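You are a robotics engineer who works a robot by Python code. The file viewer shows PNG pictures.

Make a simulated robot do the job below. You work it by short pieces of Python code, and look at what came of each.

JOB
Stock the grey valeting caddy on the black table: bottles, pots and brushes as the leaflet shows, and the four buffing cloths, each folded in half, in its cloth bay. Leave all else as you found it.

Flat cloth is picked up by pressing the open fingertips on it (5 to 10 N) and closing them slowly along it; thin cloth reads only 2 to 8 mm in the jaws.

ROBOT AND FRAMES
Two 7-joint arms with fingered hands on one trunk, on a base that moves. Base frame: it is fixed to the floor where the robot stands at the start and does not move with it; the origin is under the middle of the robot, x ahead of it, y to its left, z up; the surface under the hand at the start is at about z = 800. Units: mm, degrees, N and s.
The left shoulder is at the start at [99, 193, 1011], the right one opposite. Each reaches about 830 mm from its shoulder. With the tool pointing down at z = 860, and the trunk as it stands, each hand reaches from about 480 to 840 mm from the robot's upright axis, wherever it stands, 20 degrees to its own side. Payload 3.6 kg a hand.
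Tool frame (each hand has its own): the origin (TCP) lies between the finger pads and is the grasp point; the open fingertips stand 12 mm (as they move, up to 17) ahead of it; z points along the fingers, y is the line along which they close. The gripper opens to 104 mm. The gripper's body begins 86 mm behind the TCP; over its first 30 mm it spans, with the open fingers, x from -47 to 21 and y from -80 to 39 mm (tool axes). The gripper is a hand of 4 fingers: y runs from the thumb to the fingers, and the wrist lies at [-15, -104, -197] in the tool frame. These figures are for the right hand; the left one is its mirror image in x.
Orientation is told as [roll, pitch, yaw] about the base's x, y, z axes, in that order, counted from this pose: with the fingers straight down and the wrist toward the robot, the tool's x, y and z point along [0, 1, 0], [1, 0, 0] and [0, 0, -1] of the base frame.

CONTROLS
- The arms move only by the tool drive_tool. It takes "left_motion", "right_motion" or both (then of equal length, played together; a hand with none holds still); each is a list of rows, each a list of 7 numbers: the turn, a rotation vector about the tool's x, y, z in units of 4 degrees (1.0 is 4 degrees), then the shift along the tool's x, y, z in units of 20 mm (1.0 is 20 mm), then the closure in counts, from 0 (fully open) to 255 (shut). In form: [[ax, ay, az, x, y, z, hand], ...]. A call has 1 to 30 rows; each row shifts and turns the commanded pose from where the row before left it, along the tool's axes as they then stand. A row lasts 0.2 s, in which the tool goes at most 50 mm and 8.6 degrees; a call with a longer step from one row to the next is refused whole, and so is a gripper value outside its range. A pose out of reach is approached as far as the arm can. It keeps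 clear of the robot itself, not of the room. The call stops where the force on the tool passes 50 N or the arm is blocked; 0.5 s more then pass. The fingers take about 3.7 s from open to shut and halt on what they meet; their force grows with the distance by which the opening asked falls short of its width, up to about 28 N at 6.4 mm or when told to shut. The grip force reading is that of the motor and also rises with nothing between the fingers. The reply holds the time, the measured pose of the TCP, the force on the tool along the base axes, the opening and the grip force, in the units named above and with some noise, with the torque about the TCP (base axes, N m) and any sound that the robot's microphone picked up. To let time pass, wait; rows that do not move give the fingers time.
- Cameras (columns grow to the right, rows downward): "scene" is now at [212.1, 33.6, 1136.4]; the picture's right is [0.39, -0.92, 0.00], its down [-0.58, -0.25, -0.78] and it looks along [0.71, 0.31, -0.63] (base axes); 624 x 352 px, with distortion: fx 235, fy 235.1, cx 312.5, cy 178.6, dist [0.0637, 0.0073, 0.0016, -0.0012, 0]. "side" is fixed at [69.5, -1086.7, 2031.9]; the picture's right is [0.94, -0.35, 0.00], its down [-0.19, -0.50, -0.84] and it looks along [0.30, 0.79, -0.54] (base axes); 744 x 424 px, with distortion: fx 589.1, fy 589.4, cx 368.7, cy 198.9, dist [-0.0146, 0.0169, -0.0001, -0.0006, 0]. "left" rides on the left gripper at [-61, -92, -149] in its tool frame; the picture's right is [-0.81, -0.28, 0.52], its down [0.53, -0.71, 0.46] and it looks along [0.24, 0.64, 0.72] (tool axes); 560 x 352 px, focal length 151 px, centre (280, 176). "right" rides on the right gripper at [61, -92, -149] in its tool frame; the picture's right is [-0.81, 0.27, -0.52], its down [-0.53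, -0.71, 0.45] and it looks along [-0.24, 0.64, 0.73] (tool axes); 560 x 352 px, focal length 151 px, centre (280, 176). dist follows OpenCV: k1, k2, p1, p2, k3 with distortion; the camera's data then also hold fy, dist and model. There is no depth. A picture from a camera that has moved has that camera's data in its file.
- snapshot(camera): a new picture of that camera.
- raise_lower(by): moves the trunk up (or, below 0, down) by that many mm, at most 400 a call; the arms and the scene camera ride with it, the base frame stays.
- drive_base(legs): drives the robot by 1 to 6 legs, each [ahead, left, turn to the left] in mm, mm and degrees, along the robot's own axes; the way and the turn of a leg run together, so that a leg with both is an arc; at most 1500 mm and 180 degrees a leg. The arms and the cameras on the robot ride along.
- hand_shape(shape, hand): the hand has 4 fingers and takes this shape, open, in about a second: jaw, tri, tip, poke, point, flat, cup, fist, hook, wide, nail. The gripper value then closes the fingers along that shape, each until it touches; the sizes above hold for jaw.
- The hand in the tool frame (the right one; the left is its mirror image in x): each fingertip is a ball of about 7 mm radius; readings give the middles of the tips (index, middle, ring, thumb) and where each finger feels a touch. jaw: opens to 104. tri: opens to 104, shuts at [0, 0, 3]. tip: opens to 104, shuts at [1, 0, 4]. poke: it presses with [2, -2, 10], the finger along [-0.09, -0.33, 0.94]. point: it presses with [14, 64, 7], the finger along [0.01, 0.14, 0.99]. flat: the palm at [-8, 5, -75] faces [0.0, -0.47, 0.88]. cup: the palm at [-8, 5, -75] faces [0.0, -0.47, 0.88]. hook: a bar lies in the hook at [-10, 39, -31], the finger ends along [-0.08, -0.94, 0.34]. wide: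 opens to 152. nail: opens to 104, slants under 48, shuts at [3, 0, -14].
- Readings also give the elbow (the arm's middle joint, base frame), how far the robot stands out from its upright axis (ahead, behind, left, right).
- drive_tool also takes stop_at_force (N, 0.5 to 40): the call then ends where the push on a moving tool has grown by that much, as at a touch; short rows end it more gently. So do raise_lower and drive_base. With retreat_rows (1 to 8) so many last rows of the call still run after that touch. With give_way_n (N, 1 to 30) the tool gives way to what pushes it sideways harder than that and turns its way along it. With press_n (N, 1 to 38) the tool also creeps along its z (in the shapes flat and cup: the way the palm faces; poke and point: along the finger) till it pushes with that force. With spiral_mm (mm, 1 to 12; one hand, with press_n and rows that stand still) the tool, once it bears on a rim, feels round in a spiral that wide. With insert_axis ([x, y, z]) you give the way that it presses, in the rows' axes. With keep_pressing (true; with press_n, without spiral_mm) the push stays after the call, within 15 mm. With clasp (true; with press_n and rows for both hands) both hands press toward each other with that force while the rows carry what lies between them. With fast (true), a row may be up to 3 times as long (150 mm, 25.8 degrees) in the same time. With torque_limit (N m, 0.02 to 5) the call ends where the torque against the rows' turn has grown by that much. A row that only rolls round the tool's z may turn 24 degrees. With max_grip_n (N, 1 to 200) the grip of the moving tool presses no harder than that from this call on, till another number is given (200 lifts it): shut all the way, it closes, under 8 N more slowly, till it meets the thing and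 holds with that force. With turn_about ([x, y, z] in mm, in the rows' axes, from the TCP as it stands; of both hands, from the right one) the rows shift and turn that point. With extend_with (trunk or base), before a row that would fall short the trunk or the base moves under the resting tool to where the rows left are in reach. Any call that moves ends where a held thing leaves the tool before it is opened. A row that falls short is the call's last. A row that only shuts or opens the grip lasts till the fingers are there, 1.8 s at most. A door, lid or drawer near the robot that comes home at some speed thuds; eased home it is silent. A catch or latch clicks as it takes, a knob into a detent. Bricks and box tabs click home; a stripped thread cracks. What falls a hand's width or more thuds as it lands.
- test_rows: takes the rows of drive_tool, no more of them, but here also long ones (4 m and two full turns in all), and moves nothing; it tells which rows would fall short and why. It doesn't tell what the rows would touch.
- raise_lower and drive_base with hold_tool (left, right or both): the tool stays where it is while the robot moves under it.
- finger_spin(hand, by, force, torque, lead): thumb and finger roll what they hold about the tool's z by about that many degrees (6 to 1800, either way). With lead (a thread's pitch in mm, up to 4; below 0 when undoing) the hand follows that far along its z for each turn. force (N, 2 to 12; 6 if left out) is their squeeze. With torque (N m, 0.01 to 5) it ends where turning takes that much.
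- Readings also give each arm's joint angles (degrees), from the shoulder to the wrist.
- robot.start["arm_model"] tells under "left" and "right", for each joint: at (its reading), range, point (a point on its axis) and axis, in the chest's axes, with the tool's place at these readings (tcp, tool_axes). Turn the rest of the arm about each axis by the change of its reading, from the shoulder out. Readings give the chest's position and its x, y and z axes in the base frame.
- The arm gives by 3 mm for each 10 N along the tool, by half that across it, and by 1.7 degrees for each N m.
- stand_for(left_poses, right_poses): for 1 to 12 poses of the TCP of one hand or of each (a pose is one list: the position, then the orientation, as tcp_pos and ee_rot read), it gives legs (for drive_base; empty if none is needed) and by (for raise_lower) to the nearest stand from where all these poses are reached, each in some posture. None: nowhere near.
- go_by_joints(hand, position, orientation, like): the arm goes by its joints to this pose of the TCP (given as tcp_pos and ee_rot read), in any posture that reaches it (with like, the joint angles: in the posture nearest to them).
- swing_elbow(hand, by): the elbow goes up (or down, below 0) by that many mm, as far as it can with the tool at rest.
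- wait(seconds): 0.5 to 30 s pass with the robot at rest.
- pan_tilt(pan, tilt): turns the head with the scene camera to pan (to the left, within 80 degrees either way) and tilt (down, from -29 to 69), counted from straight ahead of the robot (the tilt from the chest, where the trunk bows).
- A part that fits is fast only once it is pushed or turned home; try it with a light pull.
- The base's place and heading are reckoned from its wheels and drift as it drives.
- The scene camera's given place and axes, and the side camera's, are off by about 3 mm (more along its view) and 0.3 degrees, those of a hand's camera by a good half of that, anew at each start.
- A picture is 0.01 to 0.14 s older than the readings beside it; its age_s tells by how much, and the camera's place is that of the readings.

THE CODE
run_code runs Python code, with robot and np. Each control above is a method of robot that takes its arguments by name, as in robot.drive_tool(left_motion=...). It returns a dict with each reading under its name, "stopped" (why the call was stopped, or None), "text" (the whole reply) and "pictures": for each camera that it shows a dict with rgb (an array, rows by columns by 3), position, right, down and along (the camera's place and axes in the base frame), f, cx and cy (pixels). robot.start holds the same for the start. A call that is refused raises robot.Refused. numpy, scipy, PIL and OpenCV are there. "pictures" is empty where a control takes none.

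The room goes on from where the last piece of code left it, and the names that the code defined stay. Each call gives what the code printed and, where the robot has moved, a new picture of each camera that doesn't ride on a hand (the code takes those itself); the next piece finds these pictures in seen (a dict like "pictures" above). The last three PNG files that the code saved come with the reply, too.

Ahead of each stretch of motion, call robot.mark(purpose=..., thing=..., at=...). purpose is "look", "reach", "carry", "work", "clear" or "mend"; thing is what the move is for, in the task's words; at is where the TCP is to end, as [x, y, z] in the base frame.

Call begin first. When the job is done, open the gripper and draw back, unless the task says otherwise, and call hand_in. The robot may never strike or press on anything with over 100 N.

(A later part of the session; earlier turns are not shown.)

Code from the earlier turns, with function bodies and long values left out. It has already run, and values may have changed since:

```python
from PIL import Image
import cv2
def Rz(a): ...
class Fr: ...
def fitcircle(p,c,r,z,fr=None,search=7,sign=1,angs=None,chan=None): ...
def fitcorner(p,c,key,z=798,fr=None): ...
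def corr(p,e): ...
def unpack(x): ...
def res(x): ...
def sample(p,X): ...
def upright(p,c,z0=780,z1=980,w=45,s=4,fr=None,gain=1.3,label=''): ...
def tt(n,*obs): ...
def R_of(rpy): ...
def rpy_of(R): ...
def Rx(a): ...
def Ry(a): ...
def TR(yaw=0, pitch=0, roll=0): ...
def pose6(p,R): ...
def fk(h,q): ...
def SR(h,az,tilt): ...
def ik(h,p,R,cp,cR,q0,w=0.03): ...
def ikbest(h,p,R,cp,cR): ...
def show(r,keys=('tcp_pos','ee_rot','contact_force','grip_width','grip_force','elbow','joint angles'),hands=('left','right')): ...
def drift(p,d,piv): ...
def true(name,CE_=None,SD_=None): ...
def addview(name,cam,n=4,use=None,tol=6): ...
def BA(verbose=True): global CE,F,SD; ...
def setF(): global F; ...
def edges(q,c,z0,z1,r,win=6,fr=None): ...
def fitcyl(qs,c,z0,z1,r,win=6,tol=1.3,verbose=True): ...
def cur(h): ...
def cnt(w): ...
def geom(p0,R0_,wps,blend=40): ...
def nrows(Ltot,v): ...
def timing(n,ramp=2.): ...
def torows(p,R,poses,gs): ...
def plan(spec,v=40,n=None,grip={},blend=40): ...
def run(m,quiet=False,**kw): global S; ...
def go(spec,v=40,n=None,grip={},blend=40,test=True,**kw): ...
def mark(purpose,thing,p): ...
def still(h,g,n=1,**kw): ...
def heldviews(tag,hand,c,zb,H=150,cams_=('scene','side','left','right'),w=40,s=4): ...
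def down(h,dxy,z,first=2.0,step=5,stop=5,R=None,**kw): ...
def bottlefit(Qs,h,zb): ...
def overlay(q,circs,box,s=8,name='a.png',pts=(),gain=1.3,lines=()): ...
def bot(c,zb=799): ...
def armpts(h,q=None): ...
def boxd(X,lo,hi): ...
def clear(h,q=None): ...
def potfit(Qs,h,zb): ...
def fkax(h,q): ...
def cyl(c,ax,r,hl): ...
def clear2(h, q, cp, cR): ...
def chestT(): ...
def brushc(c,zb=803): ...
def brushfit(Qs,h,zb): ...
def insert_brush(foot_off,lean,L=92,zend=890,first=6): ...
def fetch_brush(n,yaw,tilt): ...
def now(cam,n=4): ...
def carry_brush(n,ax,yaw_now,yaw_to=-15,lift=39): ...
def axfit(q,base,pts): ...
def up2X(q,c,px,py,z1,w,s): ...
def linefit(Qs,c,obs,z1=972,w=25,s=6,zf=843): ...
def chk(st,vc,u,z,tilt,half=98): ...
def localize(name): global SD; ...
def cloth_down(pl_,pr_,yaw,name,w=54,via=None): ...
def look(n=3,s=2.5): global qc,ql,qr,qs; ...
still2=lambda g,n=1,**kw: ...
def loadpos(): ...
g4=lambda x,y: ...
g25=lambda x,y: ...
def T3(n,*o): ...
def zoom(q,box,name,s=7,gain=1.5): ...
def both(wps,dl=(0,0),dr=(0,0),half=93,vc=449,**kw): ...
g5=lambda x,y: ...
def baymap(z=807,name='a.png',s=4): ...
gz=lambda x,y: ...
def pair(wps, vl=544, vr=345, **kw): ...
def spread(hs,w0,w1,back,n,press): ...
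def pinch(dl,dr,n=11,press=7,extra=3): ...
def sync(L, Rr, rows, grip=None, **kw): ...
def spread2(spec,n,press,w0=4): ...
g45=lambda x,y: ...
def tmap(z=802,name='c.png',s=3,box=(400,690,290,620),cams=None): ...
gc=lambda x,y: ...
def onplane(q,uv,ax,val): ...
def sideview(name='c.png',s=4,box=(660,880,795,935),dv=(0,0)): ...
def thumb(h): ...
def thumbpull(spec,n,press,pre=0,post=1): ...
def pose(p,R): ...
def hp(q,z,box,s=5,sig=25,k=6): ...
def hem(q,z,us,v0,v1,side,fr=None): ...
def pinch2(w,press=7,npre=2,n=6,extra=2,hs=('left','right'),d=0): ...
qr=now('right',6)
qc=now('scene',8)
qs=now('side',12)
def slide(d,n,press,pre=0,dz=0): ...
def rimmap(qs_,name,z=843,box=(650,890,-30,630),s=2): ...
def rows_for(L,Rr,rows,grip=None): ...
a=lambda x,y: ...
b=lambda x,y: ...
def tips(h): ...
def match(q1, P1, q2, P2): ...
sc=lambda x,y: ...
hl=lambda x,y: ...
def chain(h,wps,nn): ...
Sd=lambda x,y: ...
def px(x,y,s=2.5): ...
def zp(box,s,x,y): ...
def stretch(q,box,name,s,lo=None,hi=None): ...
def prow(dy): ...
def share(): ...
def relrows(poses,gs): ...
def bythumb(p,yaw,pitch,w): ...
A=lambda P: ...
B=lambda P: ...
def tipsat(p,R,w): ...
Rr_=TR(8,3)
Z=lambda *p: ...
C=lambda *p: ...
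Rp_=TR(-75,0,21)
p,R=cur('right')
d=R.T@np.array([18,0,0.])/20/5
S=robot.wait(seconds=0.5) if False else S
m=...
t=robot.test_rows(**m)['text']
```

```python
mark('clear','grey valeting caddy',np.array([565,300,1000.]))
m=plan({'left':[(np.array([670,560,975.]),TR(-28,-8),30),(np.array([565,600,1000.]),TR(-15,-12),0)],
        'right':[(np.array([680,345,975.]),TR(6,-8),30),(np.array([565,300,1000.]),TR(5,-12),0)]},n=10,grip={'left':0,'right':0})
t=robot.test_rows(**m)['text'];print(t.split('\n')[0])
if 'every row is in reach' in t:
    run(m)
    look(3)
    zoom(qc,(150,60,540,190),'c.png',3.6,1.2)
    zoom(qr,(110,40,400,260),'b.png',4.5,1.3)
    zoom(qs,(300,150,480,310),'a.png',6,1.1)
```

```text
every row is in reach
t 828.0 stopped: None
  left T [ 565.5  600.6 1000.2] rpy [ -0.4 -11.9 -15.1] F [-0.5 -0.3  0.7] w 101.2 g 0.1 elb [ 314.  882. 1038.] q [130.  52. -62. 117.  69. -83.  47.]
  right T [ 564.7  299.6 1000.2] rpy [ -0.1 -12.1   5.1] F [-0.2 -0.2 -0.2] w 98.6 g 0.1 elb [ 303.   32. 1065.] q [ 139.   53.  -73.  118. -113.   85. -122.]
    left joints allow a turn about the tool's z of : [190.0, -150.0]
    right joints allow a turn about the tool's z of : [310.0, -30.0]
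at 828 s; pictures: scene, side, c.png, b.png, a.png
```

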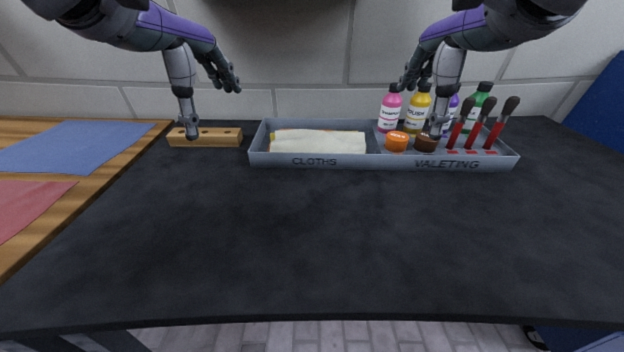

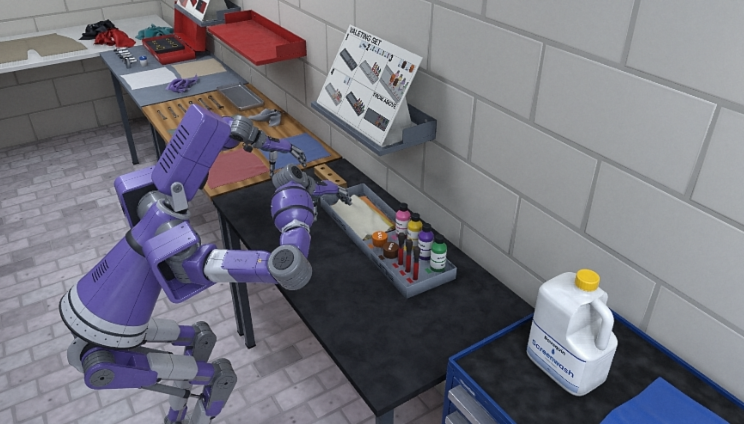

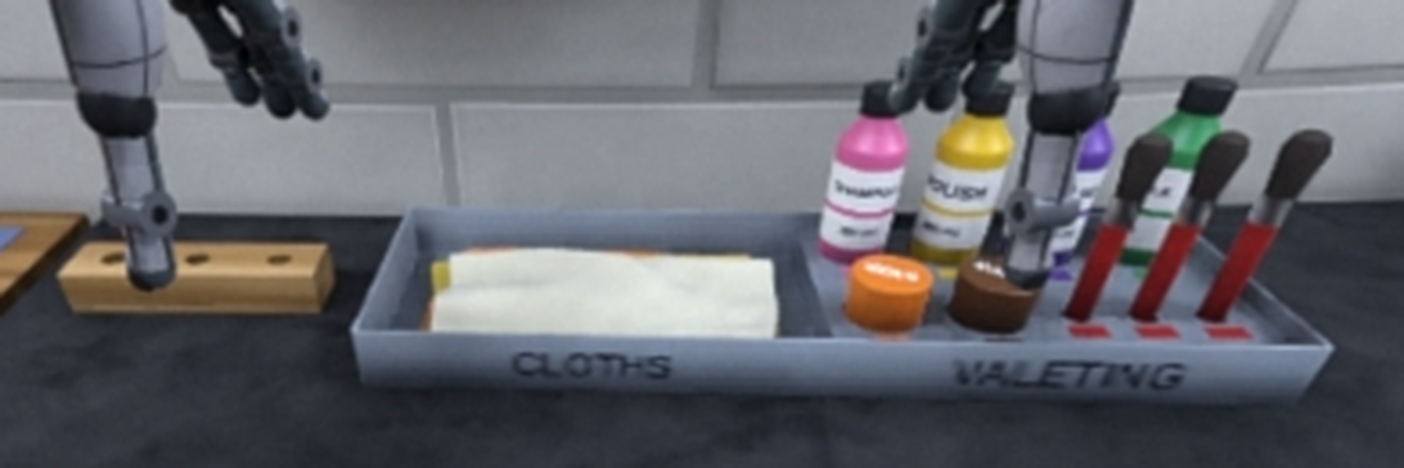

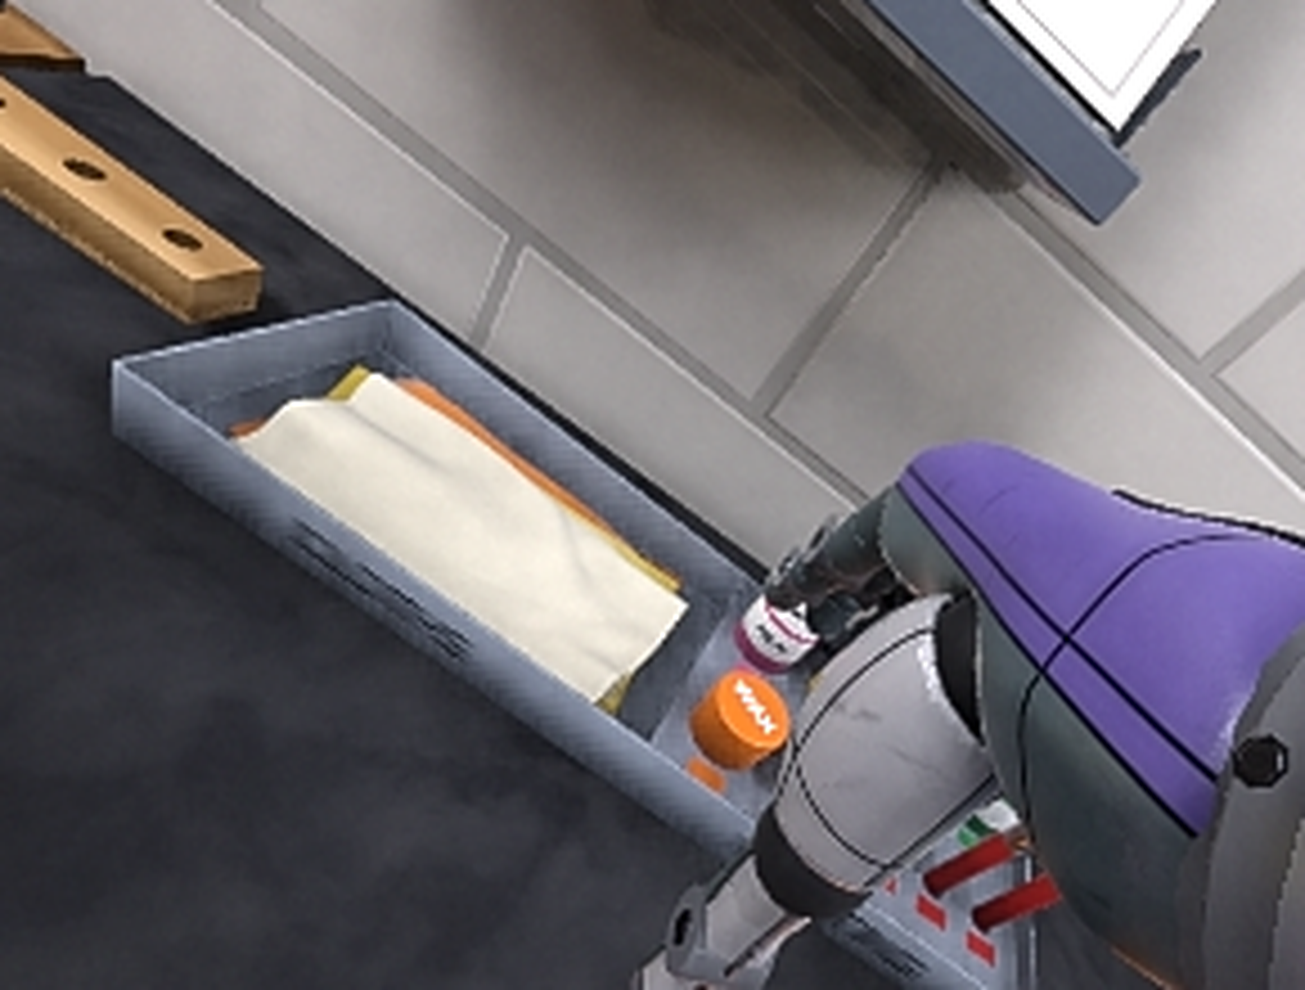

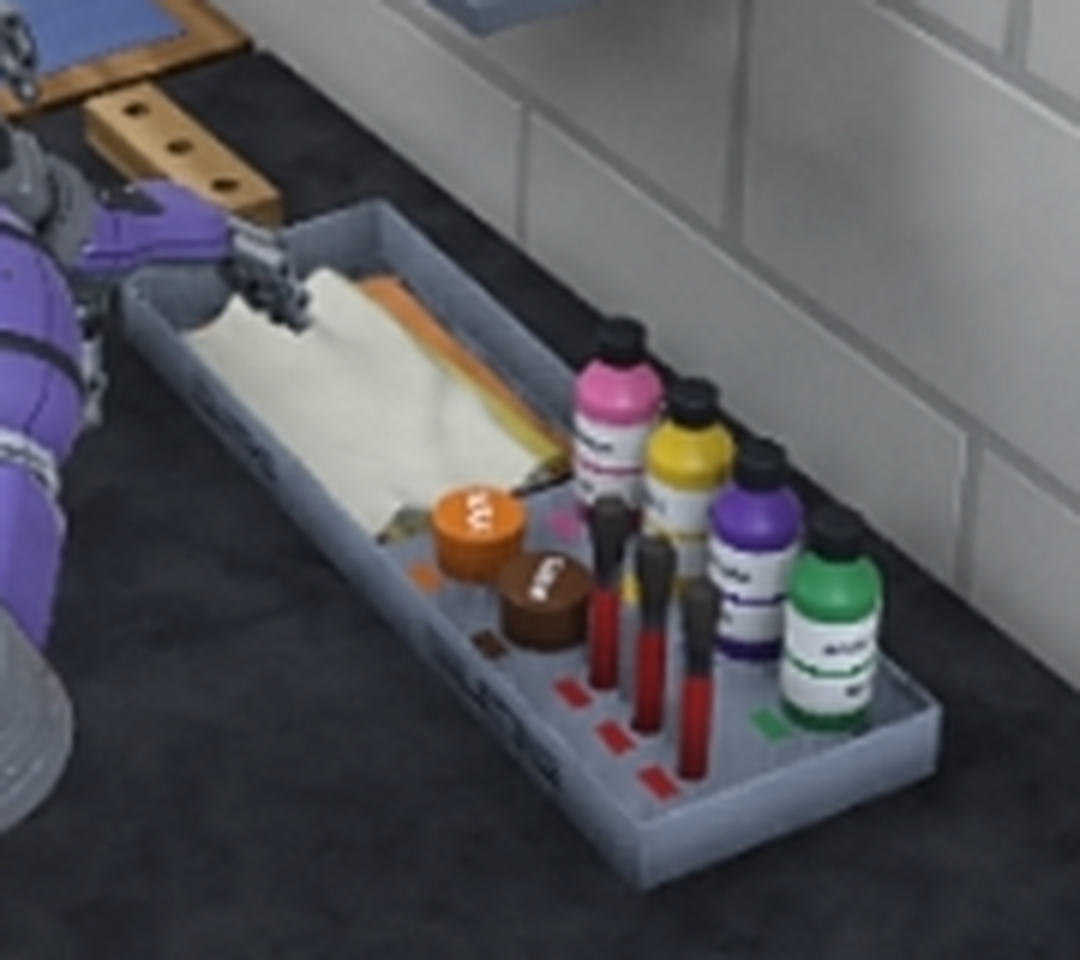

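```python
a=robot.start['pictures']['side']['rgb'];b=qs['rgb'].astype(np.uint8)
Image.fromarray(np.vstack([a,b])).resize((1488,1696),Image.LANCZOS).save('a.png')
d=np.abs(cv2.GaussianBlur(a.astype(np.float32),(5,5),0)-cv2.GaussianBlur(b.astype(np.float32),(5,5),0)).max(2)
Image.fromarray(np.clip(d*5,0,255).astype(np.uint8)).resize((1488,848)).save('b.png')
```

```text
at 828 s; pictures: a.png, b.png
```

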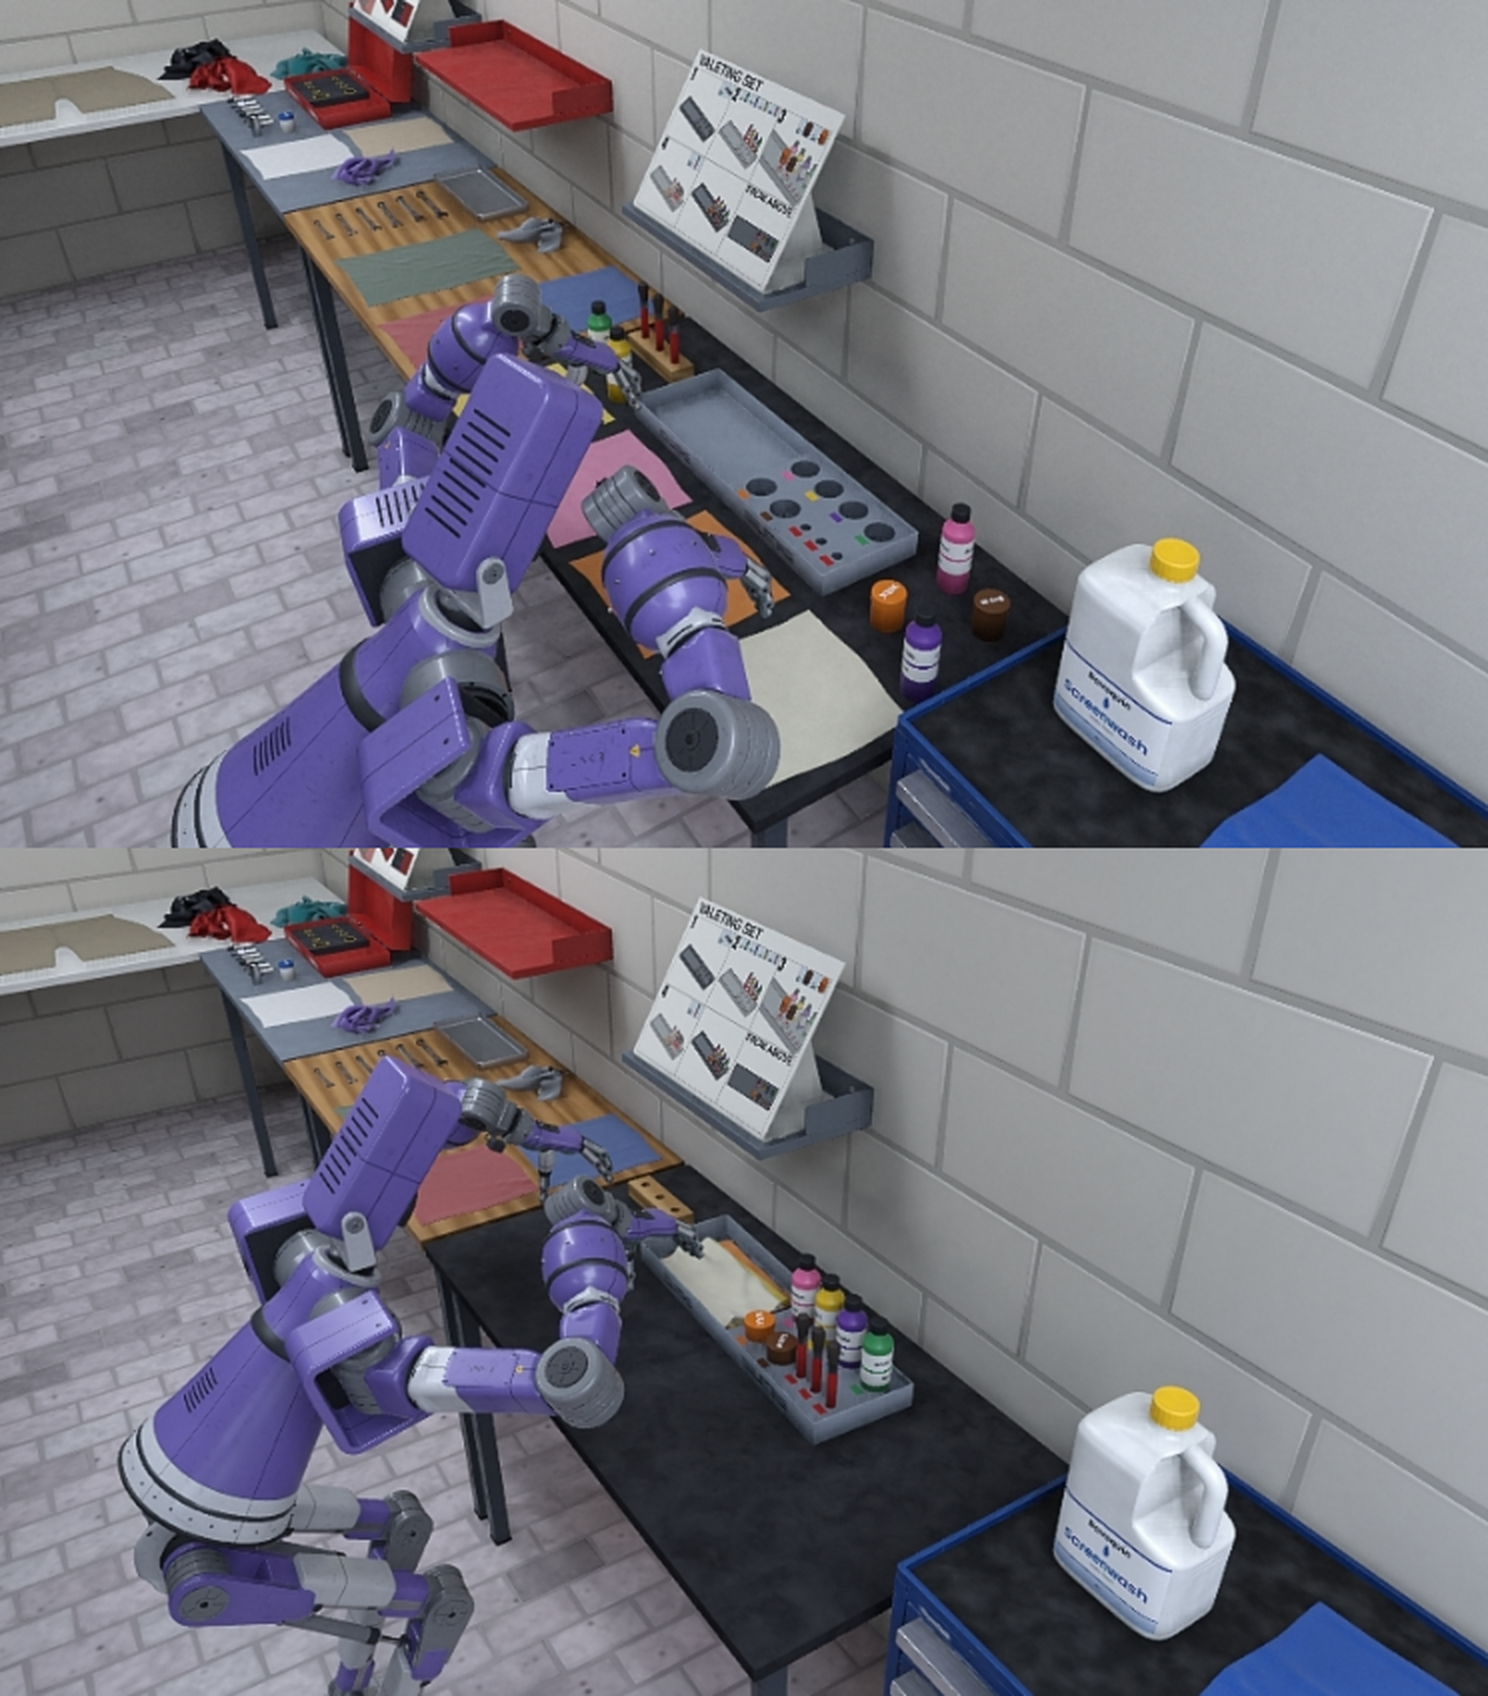

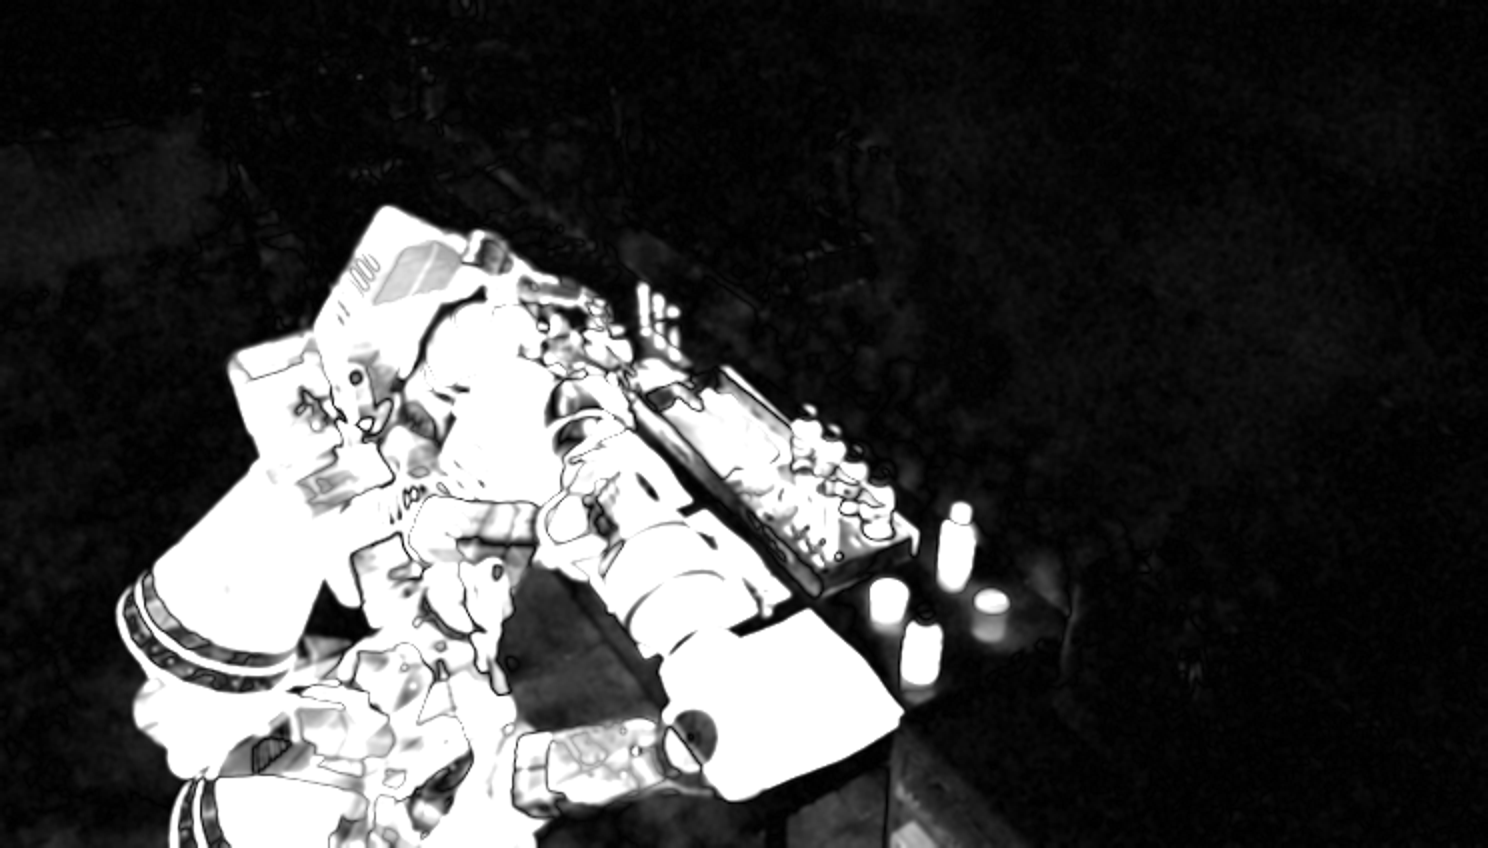

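Request:
hand_in()

```text
Handed in.
```

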